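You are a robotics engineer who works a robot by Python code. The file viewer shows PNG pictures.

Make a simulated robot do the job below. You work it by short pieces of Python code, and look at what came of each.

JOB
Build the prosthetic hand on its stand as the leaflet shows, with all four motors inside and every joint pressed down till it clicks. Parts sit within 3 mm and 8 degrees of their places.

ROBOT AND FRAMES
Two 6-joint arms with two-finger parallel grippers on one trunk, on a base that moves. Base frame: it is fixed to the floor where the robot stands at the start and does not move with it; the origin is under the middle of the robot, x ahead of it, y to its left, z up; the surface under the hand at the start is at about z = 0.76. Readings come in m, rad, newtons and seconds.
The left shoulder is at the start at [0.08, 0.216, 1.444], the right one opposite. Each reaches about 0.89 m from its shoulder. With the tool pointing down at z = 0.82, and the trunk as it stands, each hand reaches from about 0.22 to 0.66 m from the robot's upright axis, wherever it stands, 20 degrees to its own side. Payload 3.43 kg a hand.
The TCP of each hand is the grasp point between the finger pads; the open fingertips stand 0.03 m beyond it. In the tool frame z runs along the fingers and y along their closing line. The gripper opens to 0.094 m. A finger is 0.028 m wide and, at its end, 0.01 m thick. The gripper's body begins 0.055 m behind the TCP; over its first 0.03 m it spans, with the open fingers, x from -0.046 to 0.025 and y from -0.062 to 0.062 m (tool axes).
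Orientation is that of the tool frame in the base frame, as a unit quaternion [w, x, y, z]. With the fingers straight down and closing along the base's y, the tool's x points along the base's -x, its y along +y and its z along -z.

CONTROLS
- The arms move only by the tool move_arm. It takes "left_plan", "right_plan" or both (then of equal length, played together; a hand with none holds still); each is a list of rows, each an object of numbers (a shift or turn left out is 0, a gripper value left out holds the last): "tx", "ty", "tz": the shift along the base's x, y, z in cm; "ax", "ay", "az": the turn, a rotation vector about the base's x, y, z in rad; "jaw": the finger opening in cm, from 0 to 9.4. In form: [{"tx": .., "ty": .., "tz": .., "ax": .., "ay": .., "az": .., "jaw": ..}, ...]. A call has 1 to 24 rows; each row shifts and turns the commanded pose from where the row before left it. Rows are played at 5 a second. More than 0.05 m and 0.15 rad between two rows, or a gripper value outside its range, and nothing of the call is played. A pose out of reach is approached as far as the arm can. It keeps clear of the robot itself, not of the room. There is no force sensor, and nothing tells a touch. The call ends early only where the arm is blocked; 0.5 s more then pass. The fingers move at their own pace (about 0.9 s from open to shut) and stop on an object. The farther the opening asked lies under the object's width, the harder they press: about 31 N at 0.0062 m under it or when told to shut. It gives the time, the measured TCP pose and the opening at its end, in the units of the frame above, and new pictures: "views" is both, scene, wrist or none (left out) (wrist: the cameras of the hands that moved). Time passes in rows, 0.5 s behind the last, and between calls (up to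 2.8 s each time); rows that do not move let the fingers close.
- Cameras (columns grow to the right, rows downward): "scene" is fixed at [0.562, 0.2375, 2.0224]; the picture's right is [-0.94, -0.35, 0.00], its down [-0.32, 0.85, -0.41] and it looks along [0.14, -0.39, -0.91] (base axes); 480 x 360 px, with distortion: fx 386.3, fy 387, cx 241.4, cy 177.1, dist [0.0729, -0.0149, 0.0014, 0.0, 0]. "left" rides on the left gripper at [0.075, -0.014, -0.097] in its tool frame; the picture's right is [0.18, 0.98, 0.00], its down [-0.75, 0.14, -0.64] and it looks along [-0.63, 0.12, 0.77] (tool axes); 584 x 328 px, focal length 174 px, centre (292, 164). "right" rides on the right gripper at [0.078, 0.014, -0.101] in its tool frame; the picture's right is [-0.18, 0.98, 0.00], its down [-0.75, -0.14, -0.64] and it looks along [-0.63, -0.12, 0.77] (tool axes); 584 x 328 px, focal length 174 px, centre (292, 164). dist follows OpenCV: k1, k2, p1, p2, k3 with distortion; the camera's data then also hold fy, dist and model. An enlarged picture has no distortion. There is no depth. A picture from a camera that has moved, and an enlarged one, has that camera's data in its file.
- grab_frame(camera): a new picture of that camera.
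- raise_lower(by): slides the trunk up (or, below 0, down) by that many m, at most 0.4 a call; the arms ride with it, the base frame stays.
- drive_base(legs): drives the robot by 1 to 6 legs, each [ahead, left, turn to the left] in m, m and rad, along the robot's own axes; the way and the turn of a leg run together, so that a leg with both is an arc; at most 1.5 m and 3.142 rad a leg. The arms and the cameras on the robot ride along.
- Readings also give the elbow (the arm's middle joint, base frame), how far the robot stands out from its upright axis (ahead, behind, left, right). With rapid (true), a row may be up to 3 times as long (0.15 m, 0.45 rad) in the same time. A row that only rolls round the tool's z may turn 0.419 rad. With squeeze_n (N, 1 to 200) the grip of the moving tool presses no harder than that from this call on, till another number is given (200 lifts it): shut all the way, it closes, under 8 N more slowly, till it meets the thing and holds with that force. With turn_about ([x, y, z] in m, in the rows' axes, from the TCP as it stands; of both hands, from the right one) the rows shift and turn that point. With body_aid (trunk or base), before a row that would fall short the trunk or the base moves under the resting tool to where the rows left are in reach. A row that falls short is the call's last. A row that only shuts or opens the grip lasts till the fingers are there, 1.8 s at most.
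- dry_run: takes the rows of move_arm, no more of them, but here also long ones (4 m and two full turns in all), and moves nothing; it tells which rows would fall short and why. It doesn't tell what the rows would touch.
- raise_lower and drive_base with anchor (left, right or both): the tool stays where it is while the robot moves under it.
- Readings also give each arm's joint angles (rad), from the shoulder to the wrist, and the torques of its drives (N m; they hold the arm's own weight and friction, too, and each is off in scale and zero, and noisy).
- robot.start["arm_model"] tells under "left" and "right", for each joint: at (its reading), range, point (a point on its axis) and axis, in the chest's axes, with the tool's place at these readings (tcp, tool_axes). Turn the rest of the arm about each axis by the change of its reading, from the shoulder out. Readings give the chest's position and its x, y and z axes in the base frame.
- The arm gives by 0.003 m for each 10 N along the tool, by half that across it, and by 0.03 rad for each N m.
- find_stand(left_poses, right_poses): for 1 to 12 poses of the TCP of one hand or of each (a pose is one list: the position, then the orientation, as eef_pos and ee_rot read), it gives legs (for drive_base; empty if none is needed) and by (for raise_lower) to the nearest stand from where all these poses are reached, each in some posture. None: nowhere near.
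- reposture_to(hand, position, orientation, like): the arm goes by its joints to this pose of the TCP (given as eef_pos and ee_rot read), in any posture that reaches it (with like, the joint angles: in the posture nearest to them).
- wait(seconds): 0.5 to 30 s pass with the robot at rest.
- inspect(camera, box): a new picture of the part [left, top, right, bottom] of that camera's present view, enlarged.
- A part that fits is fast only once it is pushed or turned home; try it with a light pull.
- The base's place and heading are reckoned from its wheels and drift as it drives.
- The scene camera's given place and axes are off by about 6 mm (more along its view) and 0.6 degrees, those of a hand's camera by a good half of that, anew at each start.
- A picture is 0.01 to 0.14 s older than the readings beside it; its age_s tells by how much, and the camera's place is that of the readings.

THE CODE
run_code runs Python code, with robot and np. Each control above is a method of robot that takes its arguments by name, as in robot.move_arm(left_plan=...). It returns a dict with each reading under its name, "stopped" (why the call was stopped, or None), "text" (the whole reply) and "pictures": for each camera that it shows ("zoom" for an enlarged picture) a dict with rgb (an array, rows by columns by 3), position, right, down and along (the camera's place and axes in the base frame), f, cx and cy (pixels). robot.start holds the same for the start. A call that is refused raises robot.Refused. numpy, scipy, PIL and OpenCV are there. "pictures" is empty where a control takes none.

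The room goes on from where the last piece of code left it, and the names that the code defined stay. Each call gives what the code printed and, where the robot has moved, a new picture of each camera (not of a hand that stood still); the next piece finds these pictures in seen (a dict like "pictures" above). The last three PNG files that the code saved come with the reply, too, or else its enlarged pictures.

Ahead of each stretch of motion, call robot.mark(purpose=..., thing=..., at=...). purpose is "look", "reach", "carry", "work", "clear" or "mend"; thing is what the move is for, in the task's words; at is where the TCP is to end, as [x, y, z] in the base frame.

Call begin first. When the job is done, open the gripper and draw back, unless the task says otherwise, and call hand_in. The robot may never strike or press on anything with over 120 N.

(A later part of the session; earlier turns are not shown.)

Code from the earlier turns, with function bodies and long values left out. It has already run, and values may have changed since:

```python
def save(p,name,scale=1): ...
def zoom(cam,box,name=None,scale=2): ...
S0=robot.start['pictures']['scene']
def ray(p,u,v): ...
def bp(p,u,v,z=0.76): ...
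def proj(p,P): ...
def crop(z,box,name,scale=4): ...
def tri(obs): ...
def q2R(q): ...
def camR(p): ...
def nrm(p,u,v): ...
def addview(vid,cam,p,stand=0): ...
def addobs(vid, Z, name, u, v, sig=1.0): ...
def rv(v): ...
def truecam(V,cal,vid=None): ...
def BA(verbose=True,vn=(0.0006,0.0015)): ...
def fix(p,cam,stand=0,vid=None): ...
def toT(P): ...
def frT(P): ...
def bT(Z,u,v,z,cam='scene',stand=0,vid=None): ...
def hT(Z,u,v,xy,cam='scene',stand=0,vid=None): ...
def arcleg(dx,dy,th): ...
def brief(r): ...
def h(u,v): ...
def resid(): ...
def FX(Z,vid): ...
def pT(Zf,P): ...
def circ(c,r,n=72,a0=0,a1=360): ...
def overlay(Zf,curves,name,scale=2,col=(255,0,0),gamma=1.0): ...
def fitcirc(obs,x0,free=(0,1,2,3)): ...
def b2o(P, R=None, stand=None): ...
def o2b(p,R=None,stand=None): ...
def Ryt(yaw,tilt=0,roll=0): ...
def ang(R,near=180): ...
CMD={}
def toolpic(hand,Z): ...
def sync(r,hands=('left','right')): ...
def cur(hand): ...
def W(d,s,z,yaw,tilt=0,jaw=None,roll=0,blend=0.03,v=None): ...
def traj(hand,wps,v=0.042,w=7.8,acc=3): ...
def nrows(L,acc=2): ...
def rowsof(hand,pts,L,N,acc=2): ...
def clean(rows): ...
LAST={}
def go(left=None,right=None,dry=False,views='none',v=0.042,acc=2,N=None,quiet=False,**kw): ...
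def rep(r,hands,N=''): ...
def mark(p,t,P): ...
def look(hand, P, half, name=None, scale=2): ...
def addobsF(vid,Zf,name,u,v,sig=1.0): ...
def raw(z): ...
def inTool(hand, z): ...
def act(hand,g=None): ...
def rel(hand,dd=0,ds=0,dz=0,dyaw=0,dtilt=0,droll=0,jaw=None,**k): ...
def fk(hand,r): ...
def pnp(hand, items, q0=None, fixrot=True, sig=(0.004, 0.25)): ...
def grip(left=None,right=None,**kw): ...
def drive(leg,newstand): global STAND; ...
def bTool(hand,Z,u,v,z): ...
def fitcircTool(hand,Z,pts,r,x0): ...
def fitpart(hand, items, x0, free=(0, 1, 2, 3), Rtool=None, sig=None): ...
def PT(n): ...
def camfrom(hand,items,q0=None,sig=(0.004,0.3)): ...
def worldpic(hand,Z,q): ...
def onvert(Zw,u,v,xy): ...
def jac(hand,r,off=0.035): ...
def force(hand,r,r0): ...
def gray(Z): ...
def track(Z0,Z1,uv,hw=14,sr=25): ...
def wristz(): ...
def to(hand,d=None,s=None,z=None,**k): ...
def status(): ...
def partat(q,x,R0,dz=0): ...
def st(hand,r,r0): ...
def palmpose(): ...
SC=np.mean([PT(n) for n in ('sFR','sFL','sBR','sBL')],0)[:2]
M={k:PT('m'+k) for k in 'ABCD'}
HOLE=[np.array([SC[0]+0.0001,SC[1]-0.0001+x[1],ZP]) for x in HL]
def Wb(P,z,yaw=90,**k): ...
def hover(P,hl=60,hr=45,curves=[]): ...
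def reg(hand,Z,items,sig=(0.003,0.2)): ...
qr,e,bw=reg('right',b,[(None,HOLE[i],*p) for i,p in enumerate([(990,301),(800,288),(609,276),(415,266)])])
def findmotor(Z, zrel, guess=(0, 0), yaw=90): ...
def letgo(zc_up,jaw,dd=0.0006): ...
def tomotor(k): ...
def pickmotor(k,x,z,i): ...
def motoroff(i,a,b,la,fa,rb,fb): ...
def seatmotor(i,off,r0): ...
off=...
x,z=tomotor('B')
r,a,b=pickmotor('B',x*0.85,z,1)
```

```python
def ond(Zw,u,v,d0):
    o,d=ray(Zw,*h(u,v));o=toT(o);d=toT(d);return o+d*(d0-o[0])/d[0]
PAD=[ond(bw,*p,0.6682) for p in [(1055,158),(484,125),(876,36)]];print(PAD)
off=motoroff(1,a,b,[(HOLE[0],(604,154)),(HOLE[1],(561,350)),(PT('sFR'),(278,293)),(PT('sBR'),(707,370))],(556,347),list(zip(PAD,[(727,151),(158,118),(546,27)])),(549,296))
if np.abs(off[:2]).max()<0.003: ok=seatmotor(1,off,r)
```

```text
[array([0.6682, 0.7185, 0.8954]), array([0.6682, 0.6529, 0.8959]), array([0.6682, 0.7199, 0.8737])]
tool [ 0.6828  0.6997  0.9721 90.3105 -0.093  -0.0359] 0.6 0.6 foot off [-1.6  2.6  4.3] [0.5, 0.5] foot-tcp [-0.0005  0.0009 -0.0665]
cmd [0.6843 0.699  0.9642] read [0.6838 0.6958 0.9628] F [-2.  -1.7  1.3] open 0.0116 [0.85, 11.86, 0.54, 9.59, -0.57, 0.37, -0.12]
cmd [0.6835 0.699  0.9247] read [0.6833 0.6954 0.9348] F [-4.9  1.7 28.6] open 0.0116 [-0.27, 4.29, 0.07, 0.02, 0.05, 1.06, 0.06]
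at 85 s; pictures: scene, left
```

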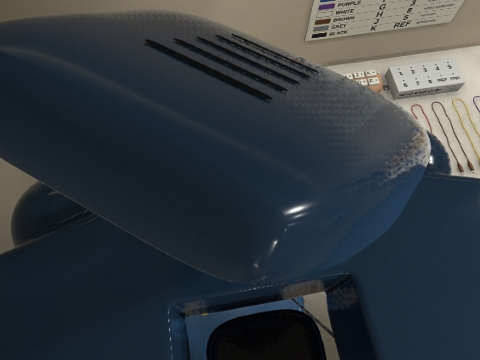

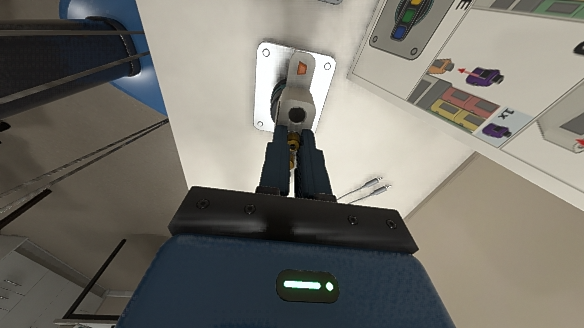

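```python
Sf=fix(S0,'scene');print('wall foot',toT(bp(Sf,107,300,0.1)),toT(bp(Sf,114,300,0)),'bench edge',toT(bp(Sf,52,200,0.757)))
BL=np.array([-0.0001,0.001,0.001]);BH=np.array([-0.0006,0.0024,0.002])
mark('clear','motor',[*HOLE[1][:2],0.96]);letgo(0.0105,0.024,0.0002)
x,z=tomotor('D')
KD=dict(g=robot.grab_frame(camera='left')['pictures']['left'],z1=zoom('left',[150,70,430,228],'b.png'))
```

```text
wall foot [0.3917 1.1825 0.1   ] [0.403  1.1789 0.    ] bench edge [0.6411 1.1642 0.757 ]
left opening 0.0235 t 86.5 None
left 12 t 89.3 at [0.6331 1.0413 0.8479] [89.9 -0.1 -0.1] err mm [-1.1 -1.6 -3.1] open 0.0295 chest z 1.4431 
   q [0.564, 0.293, 0.0, 1.225, 0.0, -1.517, -2.147] tq [0.44, 10.98, 0.11, 9.85, -0.16, 0.02, 0.02]
motor rel [ 0.3 -1.6] z 0.8493446048540412
at 89 s; pictures: scene, left, a.png, b.png
```

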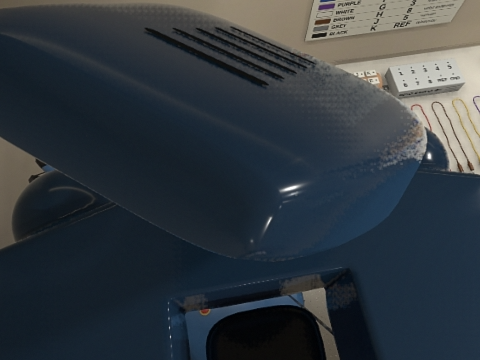

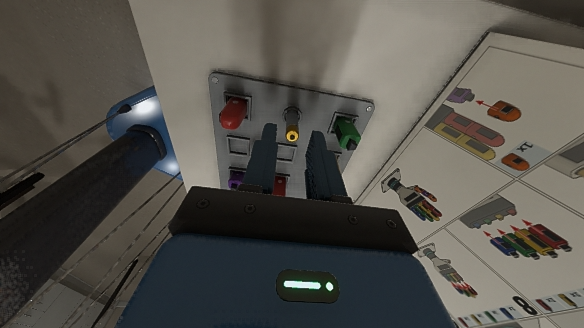

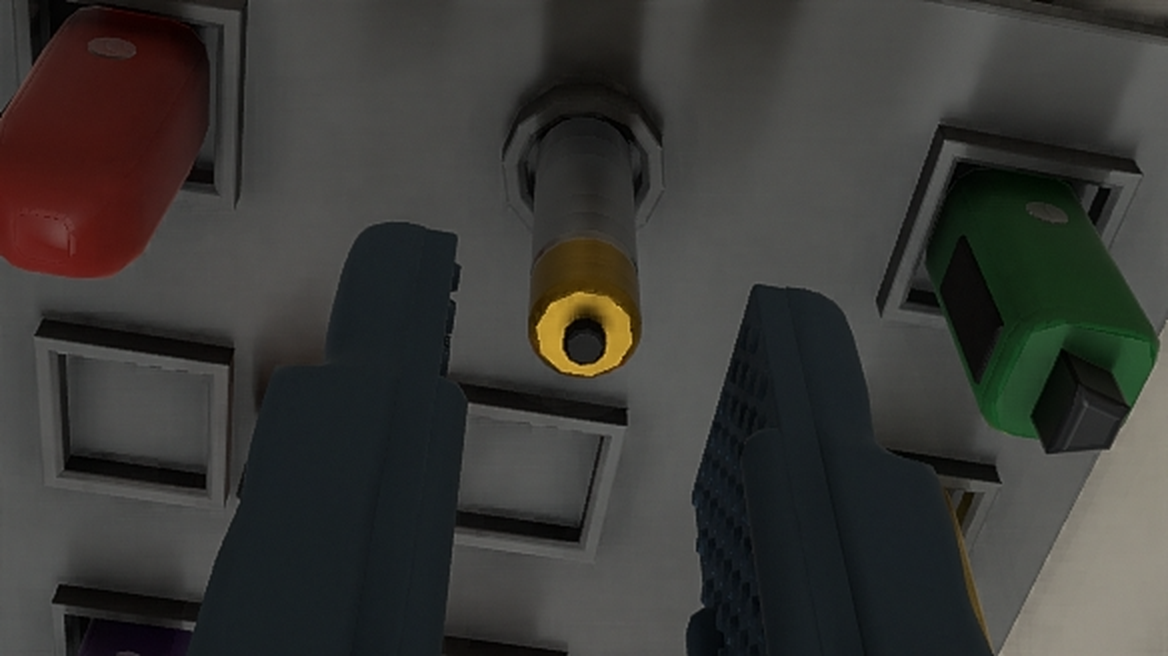

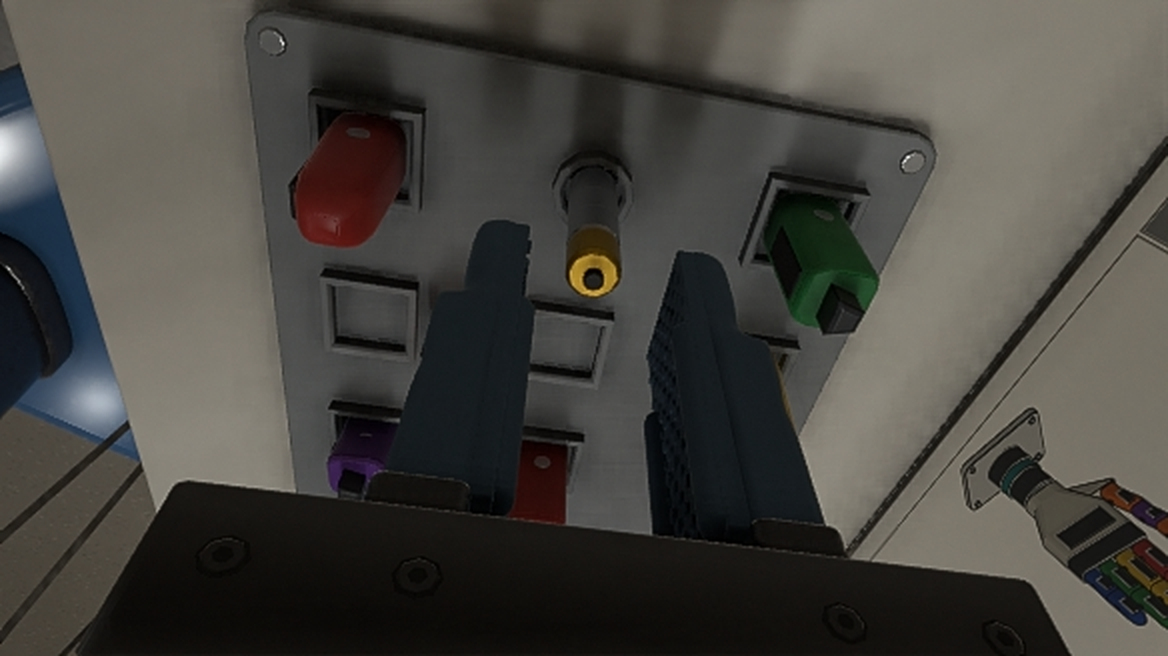

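```python
r,a,b=pickmotor('D',x*0.85,z,0)
```

```text
left opening 0.0116 t 91.4 None
left 12 t 94.3 at [0.6843 0.7195 0.971 ] [89.8 -0.2  0.1] err mm [ 1.  -3.1 -4. ] open 0.0116 chest z 1.444 
   q [-0.183, 0.257, 0.0, 1.667, -0.003, -1.922, -1.4] tq [0.5, 10.41, -0.05, 10.32, -0.05, 0.05, -0.05]
at 94 s; pictures: scene, left, a.png, b.png
```

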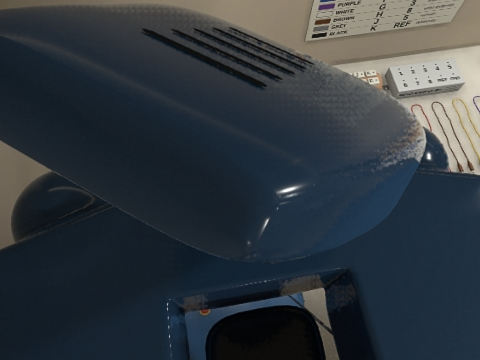

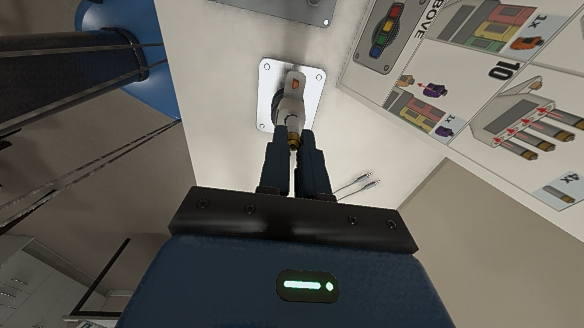

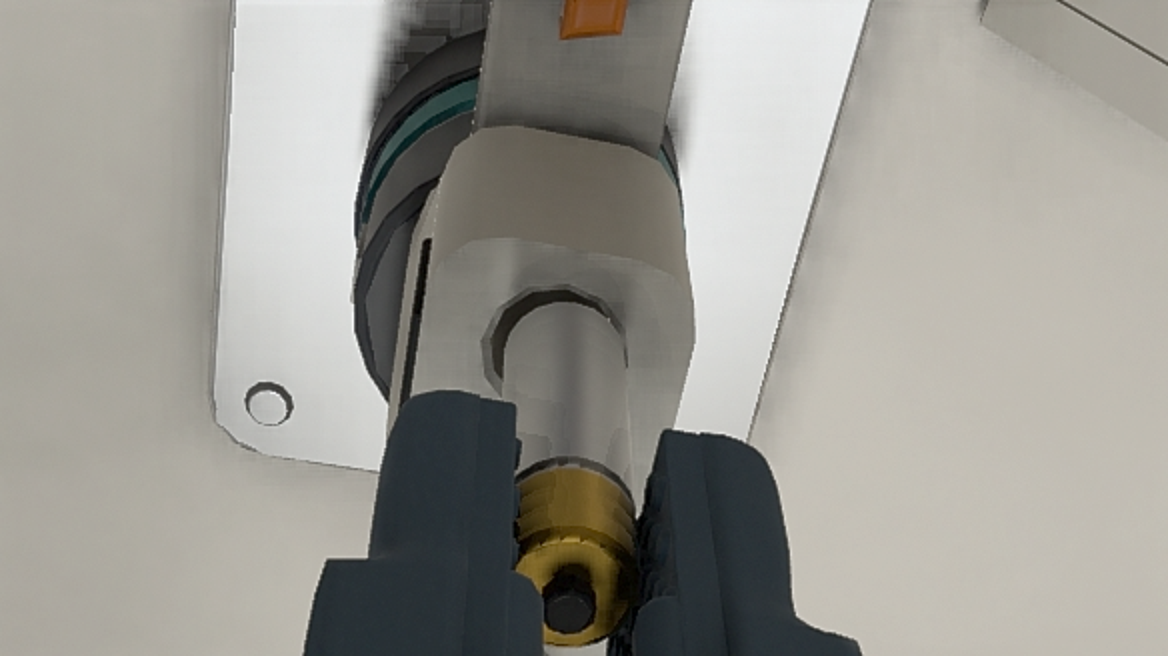

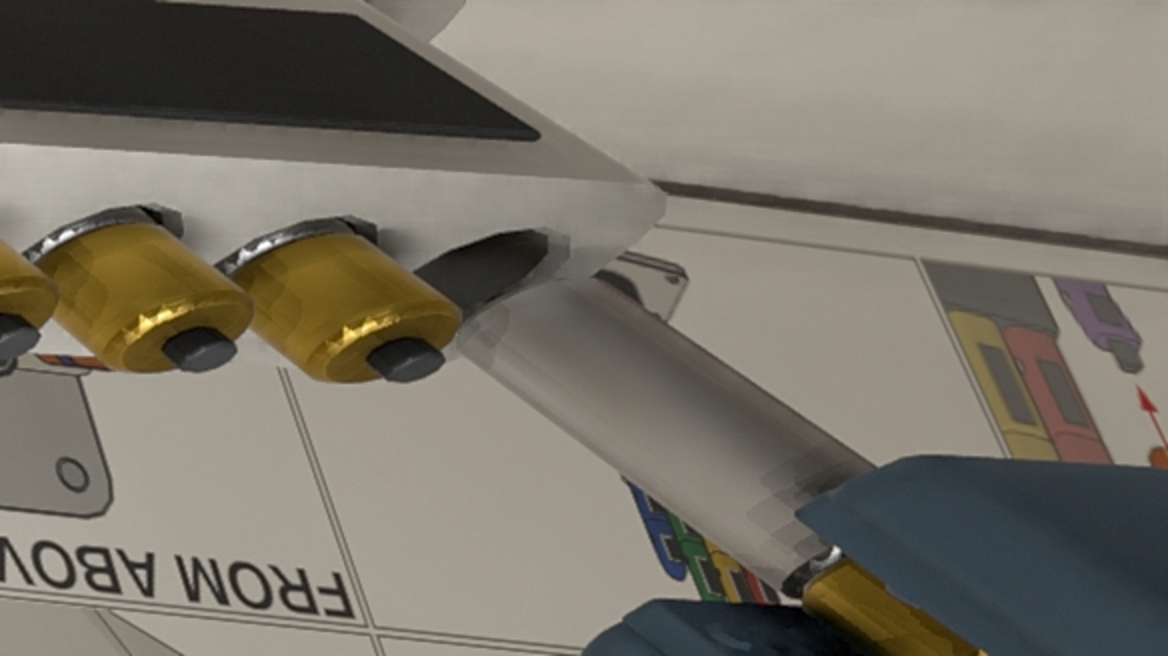

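```python
KT=dict(z=zoom('left',[245,52,345,140]),a=a)
off=motoroff(0,a,b,[(HOLE[0],(554,351)),(PT('sFR'),(269,406))],(564,356),[(PAD[0],(540,136)),(PAD[2],(358,15))],(528,310))
if np.abs(off[:2]).max()<0.003: ok=seatmotor(0,off+[0,0,-0.001],r)
save(KT['z'],'a.png',2)
```

```text
tool [ 0.6846  0.7208  0.9721 89.948  -0.2502 -0.0116] 0.3 0.4 foot off [0.5 1.8 4.4] [0.3, 0.3] foot-tcp [-0.0002  0.0013 -0.0664]
cmd [0.6829 0.721  0.9656] read [0.6835 0.7166 0.9637] F [-1.5 -2.2  2. ] open 0.0116 [0.89, 10.64, 0.58, 9.53, -0.71, 0.26, 0.04]
cmd [0.6821 0.721  0.9261] read [0.6832 0.7166 0.9338] F [-2.1 -0.1 26.8] open 0.0116 [0.28, 3.5, 0.25, -0.06, -0.25, 0.28, -0.07]
at 96 s; pictures: scene, left, a.png
```

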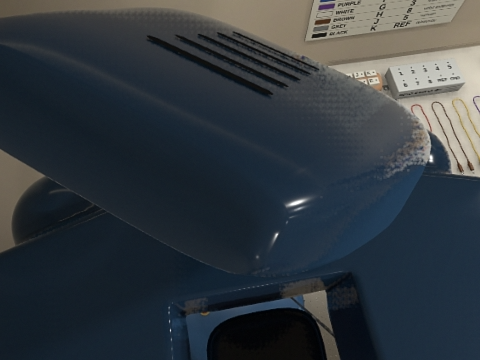

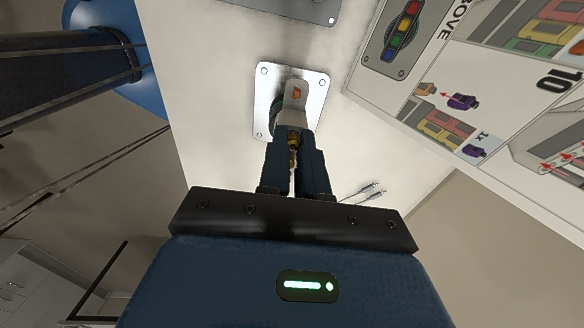

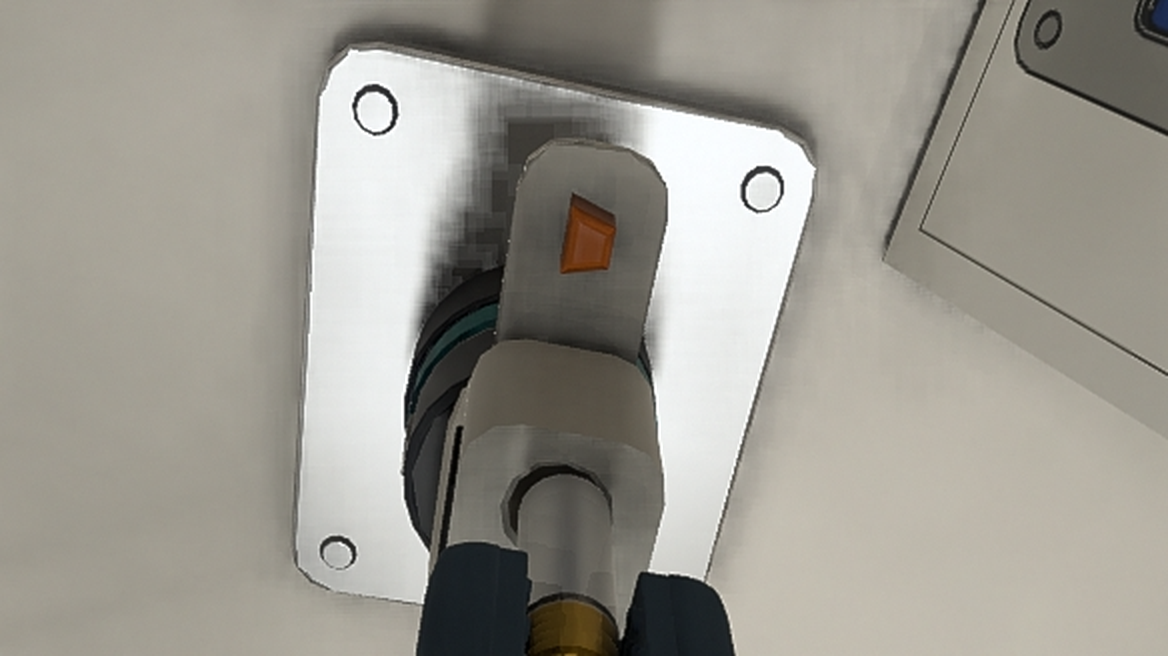

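```python
mark('clear','motor',[0.61,0.92,0.965]);letgo(0.0092,0.024,0.0004)
r=go([to('left',z=0.968,blend=0.015),W(0.61,0.92,0.967,165,jaw=0.034)])
b=look('right',HOLE[2]+[0,0.01,0.0],60,'b.png')
def trunk(by):
    z0=LAST['r']['chest position'][2];r=robot.raise_lower(by=by);LAST['r']=r
    for hd in CMD: CMD[hd]=(CMD[hd][0]+[0,0,by],CMD[hd][1])
    print(r['stopped'],z0,r['chest position'][2]);rep(r,['left','right']);return r
ye=(PT('ye1')+PT('ye2'))/2;rd=(PT('r1')+PT('r2'))/2;u=(PT('gr2')-PT('r2'))[:2];u/=np.linalg.norm(u);BARA=np.degrees(np.arctan2(u[1],u[0]))
BARC=ye[:2]+u*0.0112+0.0035*np.array([-u[1],u[0]]);print(BARC,BARA,ye)
mark('reach','knuckle bar',[*BARC,0.83])
r=trunk(-0.11)
wr=[W(0.61,0.15,0.86,140,blend=0.1),W(BARC[0],BARC[1]+0.002,0.86,BARA+2,jaw=0.05,blend=0.03),W(BARC[0],BARC[1]+0.003,0.83,BARA)]
go(None,wr+[W(*BARC,0.79,BARA)],dry=True);
```

```text
left opening 0.0236 t 98.0 None
left 13 t 101.1 at [0.6095 0.9184 0.9645] [165.2  -0.2  -0.1] err mm [-0.5 -1.6 -2.5] open 0.0335 chest z 1.4434 
   q [0.321, 0.096, 0.0, 1.855, -0.003, -1.953, -0.592] tq [0.08, 7.9, 0.25, 9.7, -0.06, -0.04, 0.01]
[ 0.5839 -0.1085] 84.35544698375868 [ 0.5863 -0.12    0.786 ]
None 1.4434 1.3335
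left  t 103.0 at [0.6106 0.9182 0.856 ] [164.9  -0.1  -0.2] err mm [ 0.6 -1.8 -1. ] open 0.0335 chest z 1.3335 
   q [0.319, 0.098, 0.0, 1.855, -0.005, -1.953, -0.592] tq [-0.62, 8.13, 0.26, 9.2, -0.1, 0.08, 0.0]
right  t 103.0 at [0.6201 0.416  0.8556] [194.9   0.4  -0.2] err mm [ 0.2 -4.3  0.6] open 0.0497 chest z 1.3335 
   q [-0.133, 0.065, 0.0, 1.894, 0.003, -1.951, -0.113] tq [-0.19, 7.85, -0.4, 6.82, -0.06, 0.0, 0.06]
18 rows; every row is in reach
at 103 s; pictures: scene, right, left, b.png
```

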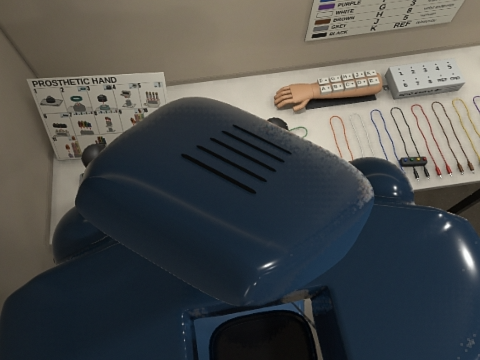

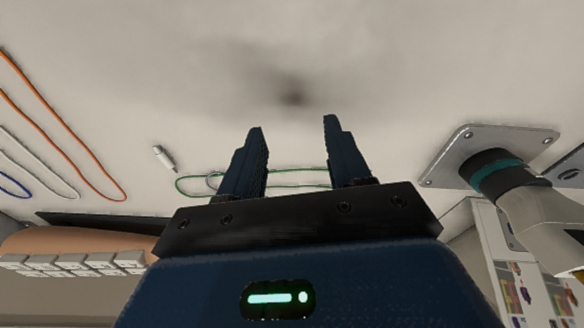

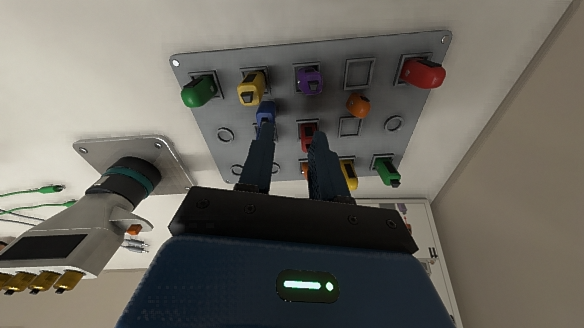

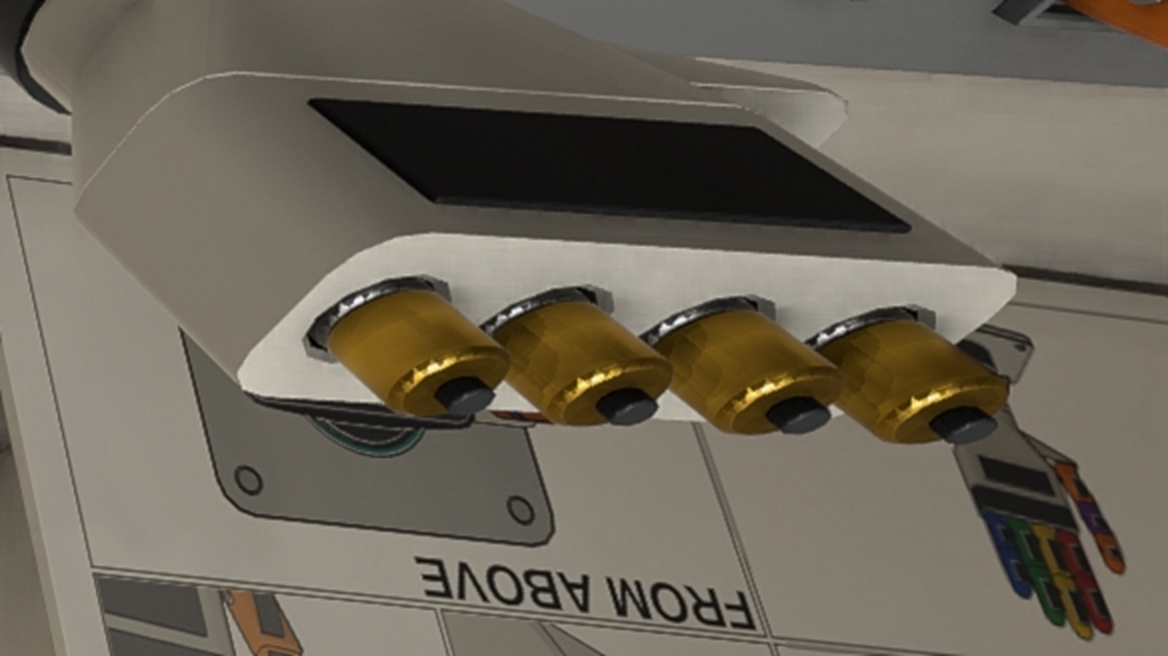

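```python
KF=dict(g=robot.grab_frame(camera='left')['pictures']['left'],palm=zoom('left',[0,130,200,300]),thumb=zoom('left',[100,205,170,250]),tray=zoom('left',[160,25,460,194]),t1=zoom('left',[225,55,345,150]),t2=zoom('left',[320,80,420,195]))
mark('reach','knuckle bar',[*BARC,0.83])
r=go(None,wr)
Rk=look('right',[*BARC,0.785],110);overlay(Rk,[PT(n)[None] for n in ('r1','r2','ye1','ye2','gr2')],'a.png',gamma=.7)
save(KF['palm'],'b.png',2);save(KF['thumb'],'c.png',2)
```

```text
right 17 t 106.8 at [ 0.585  -0.1099  0.8313] [84.3  0.   0. ] err mm [ 1.1 -4.4  1.3] open 0.0497 chest z 1.3335 
   q [0.97, 0.689, 0.0, 0.867, 0.0, -1.555, 0.709] tq [-0.28, 17.51, -0.38, 7.5, -0.11, -0.11, 0.03]
at 107 s; pictures: scene, right, a.png, b.png, c.png
```

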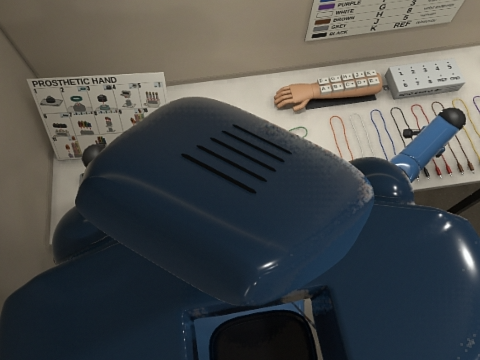

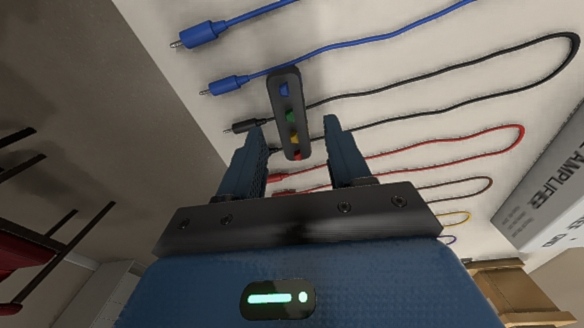

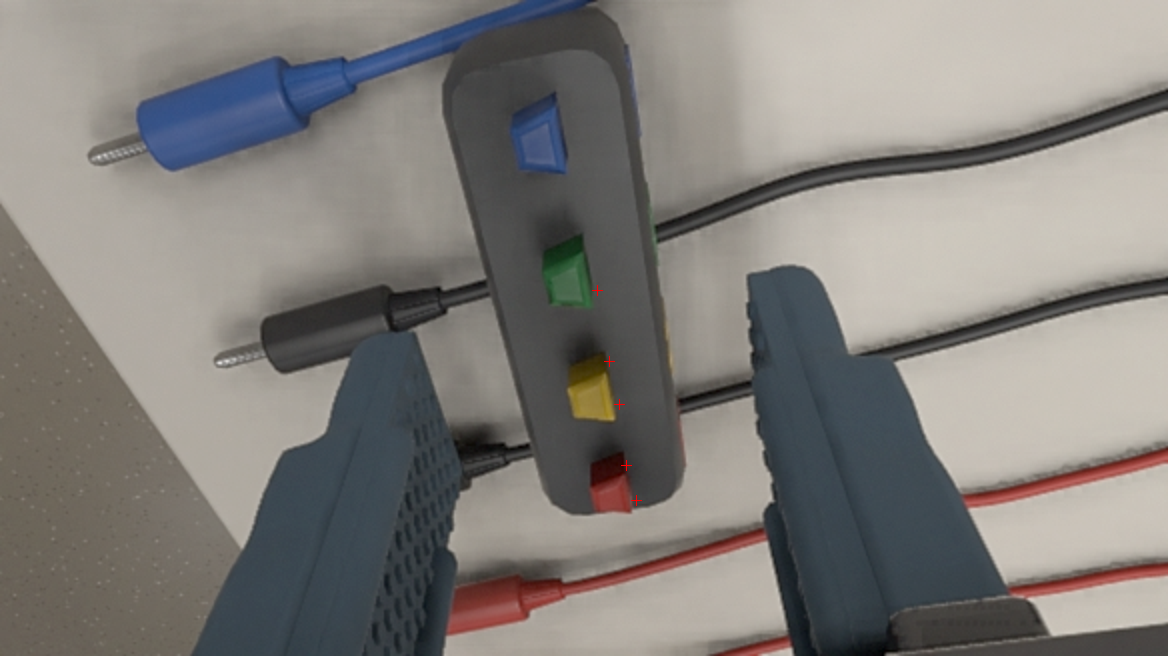

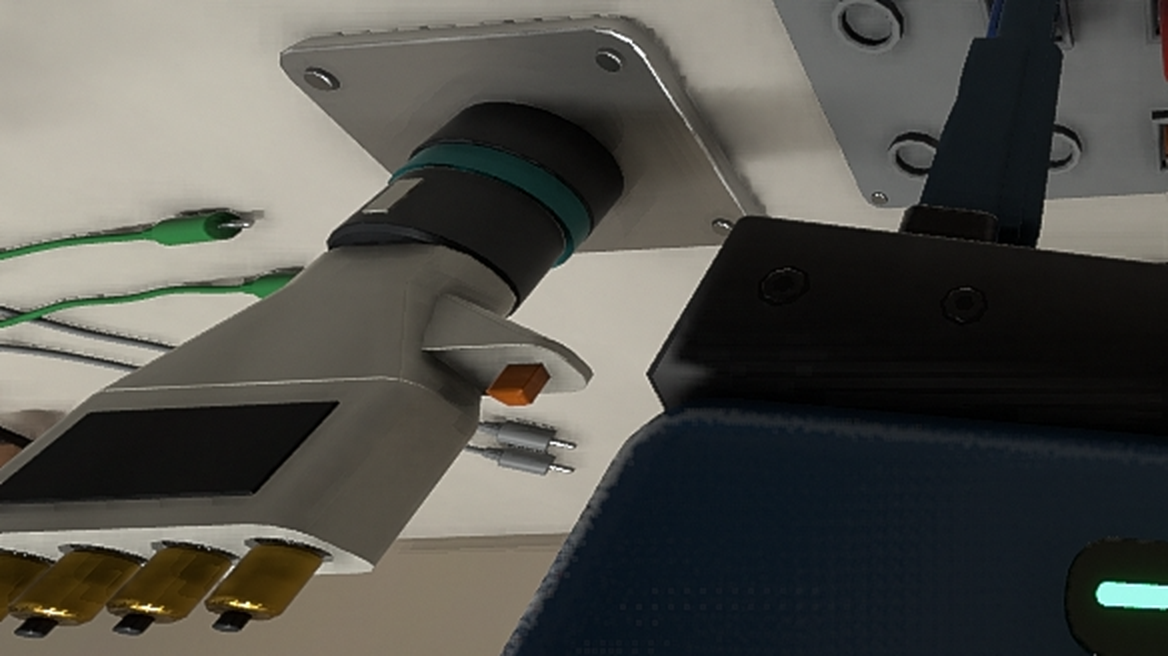

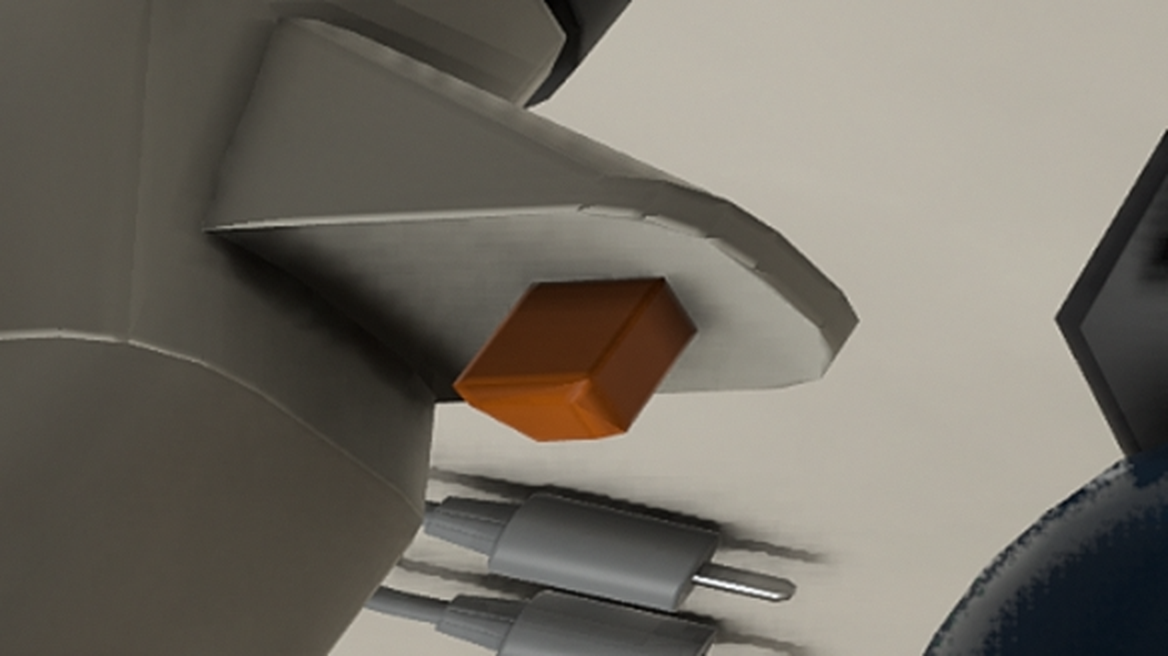

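```python
SP=dict(FL=(-0.0035,0.0049),FR=(-0.0035,-0.0049),BL=(0.0035,0.003),BR=(0.0035,-0.003))
FS=dict(red=0.0336,yellow=0.0112,green=-0.0112,blue=-0.0336)
def bpt(c,k,z=0): return (SP[k][0],FS[c]+SP[k][1],z)
it=[(Rk,bpt(c,k),*p) for c,k,p in [('blue','FR',(558,106)),('blue','FL',(567,173)),('blue','BR',(511,131)),('blue','BL',(516,171)),('green','FL',(592,307)),('green','BL',(547,303)),('green','BR',(543,270)),('green','FR',(585,252)),('yellow','FL',(615,421)),('yellow','BL',(573,415)),('red','FL',(632,512))]]
x,e=fitpart('right',it,[0,0,-0.045,0],Rtool=Ryt(270));print(x,e)
x,e=fitpart('right',it,[0,0,0.786-0.831,0],Rtool=Ryt(270),sig=[1,1,0.0004,100]);print(x,e)
dv=rv([0,0,np.radians(BARA-270)])@x[:3];print(dv)
mark('reach','knuckle bar',[*BARC,0.793])
r=go(None,[rel('right',dv[0]*.85,dv[1]*.85,x[2]+0.007,x[3],jaw=0.044)],v=0.025,quiet=True);rep(r,['right'])
Rk2=look('right',[*BARC,0.785],130,'a.png')
```

```text
[ 0.0024  0.0011 -0.0444 -0.2719] 1.9
[ 0.0025  0.0013 -0.0448 -0.2639] 2.0
[-0.0026 -0.0011 -0.0448]
right  t 108.2 at [ 0.5817 -0.11    0.7993] [83.8  0.1  0.6] err mm [ 0.  -3.6  7.1] open 0.0451 chest z 1.3346 
   q [0.972, 0.731, 0.0, 0.682, -0.009, -1.419, 0.717] tq [-0.75, 13.95, -0.32, 4.18, 0.39, 0.88, 0.08]
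at 108 s; pictures: scene, right, a.png
```

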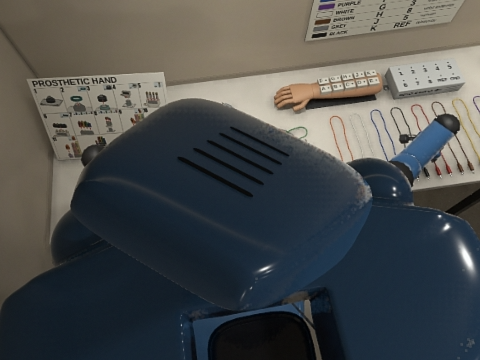

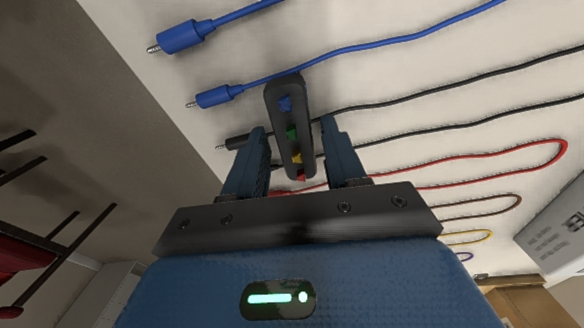

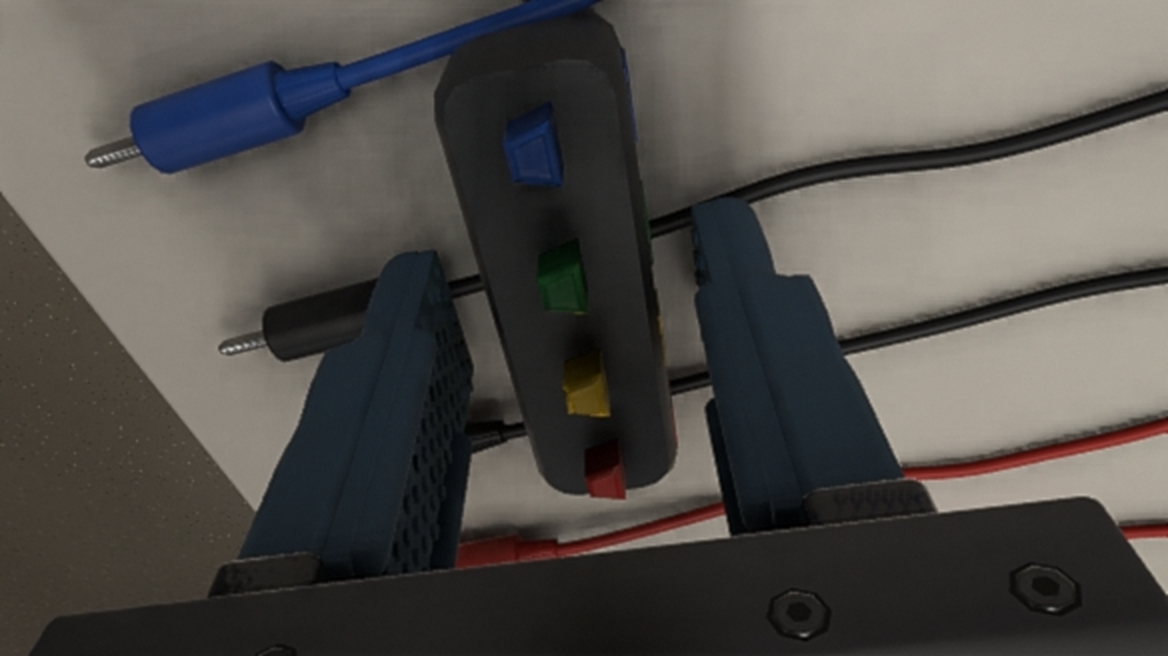

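```python
r=go(None,[rel('right',dz=0.007)],v=0.008,acc=1,quiet=True);rep(r,['right'])
r=grip(right=0)
Rk3=look('right',[*BARC,0.785],130);overlay(Rk3,[],'a.png',gamma=.65);
```

```text
right  t 109.5 at [ 0.5816 -0.1102  0.8001] [83.9  0.1 -0.1] err mm [-0.1 -3.9  0.9] open 0.0449 chest z 1.3339 
   q [0.974, 0.71, 0.0, 0.73, 0.0, -1.438, 0.712] tq [-0.01, 17.51, -0.35, 7.28, -0.01, -0.16, 0.05]
right opening 0.0297 t 110.4 None
at 110 s; pictures: scene, right, a.png
```

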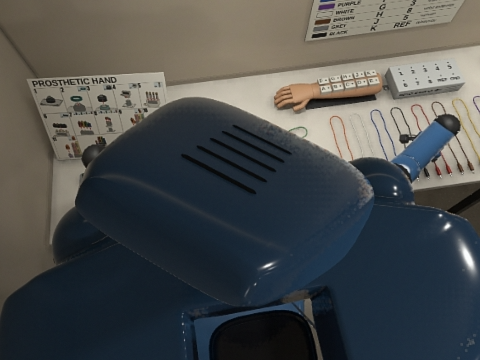

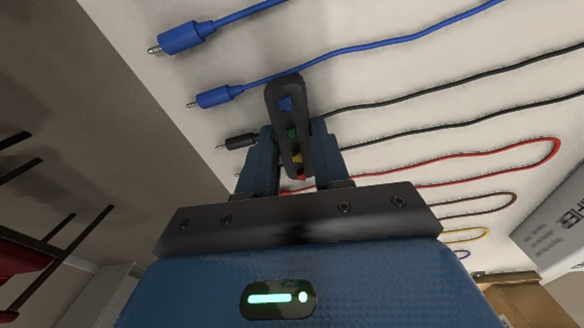

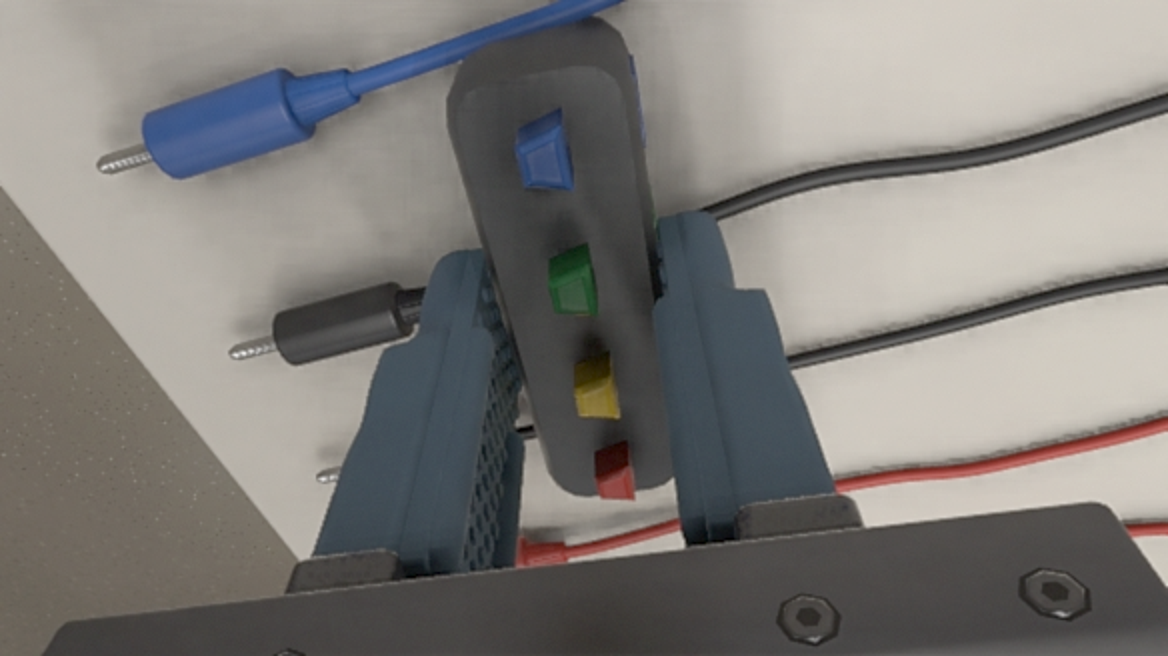

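```python
mark('carry','knuckle bar',[*SC,0.967])
r=trunk(0.125)
Rk4=zoom('right',[225,60,365,190],'c.png')
wr=[W(0.66,0.25,0.975,185,blend=0.2),W(0.682,0.60,0.982,262,blend=0.04),W(0.6825,0.6890,0.980,270,blend=0.008),W(0.6825,0.6890,0.967,270.3)]
T_=traj('right',wr);print(nrows(T_[1]))
go(None,wr,dry=True);
```

```text
None 1.3339 1.4584
left  t 112.5 at [0.6098 0.9182 0.9805] [164.9  -0.1  -0.2] err mm [-0.2 -1.8 -1.5] open 0.0335 chest z 1.4584 
   q [0.319, 0.094, 0.0, 1.857, -0.005, -1.953, -0.592] tq [-0.09, 8.73, 0.8, 9.21, -0.07, -0.06, -0.08]
right  t 112.5 at [ 0.5822 -0.1095  0.9252] [83.9  0.1 -0.1] err mm [ 0.5 -3.2  1. ] open 0.0297 chest z 1.4584 
   q [0.974, 0.707, 0.0, 0.738, 0.0, -1.443, 0.712] tq [0.05, 17.81, -0.28, 7.56, -0.04, -0.17, 0.07]
28
28 rows; every row is in reach
at 113 s; pictures: scene, right, left, c.png
```

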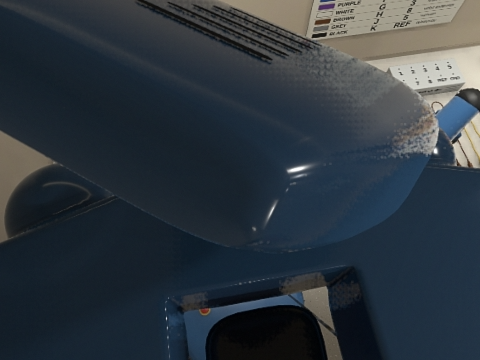

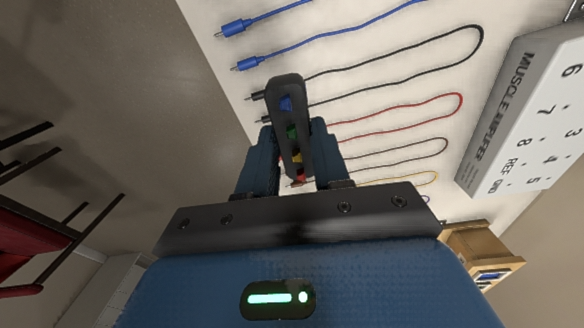

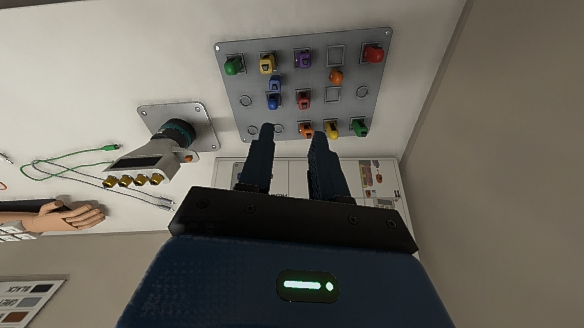

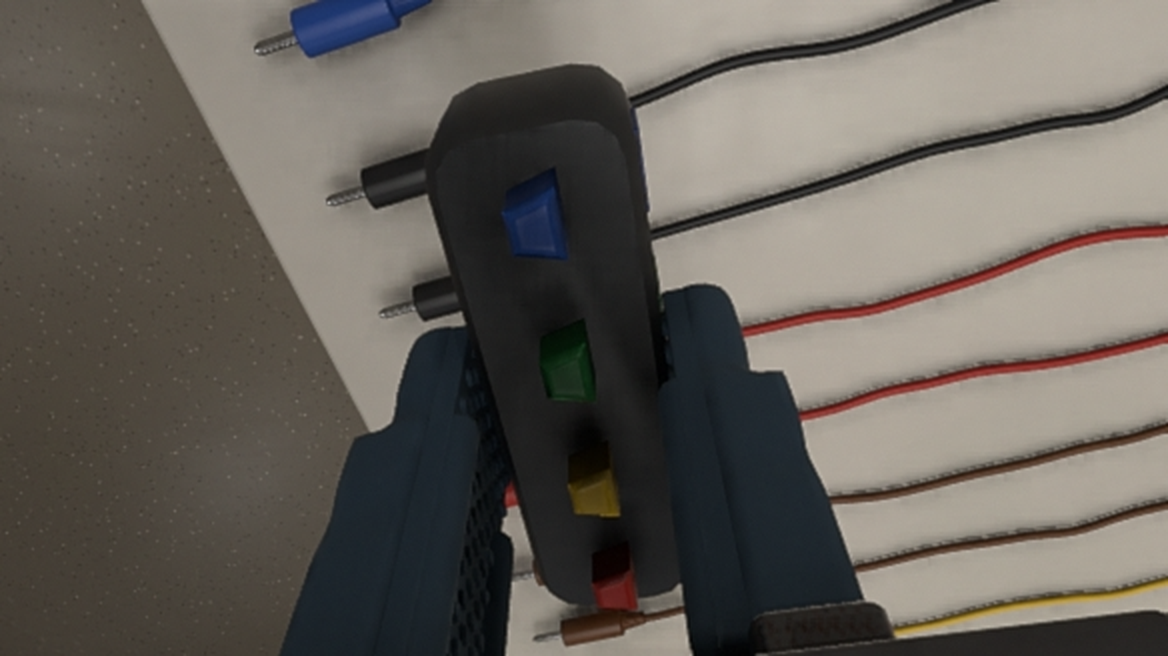

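```python
traj.__defaults__=(0.042,8.45,3)
KG=dict(g=robot.grab_frame(camera='left')['pictures']['left'],palm=zoom('left',[95,95,235,200]),tray=zoom('left',[205,20,405,150]))
wr=[W(0.66,0.25,0.975,175,blend=0.2),W(0.682,0.665,0.983,259,blend=0.02),W(0.6825,0.6890,0.968,270.3)]
T_=traj('right',wr);rw=rowsof('right',*T_,24,2);print(T_[1][-1],max(np.linalg.norm([x[0][k] for k in ('ax','ay','az')]) for x in rw),max(np.linalg.norm([x[0][k] for k in ('tx','ty','tz')]) for x in rw))
r=go(None,wr,N=24)
Rl=zoom('right',[225,15,405,125],'a.png');Rl2=zoom('right',[225,60,395,190],'b.png');Lt=zoom('left',[75,90,235,235],'c.png')
```

```text
22.036507493723665 0.14772516272647082 4.18828050725213
right 24 t 117.8 at [0.6845 0.6846 0.9689] [270.    0.2  -0.4] err mm [ 2.  -4.4  0.9] open 0.0297 chest z 1.4584 
   q [-0.632, 0.539, 0.0, 1.168, 0.005, -1.709, -0.93] tq [-0.1, 16.59, -0.36, 7.36, -0.15, -0.03, 0.02]
at 118 s; pictures: scene, right, a.png, b.png, c.png
```

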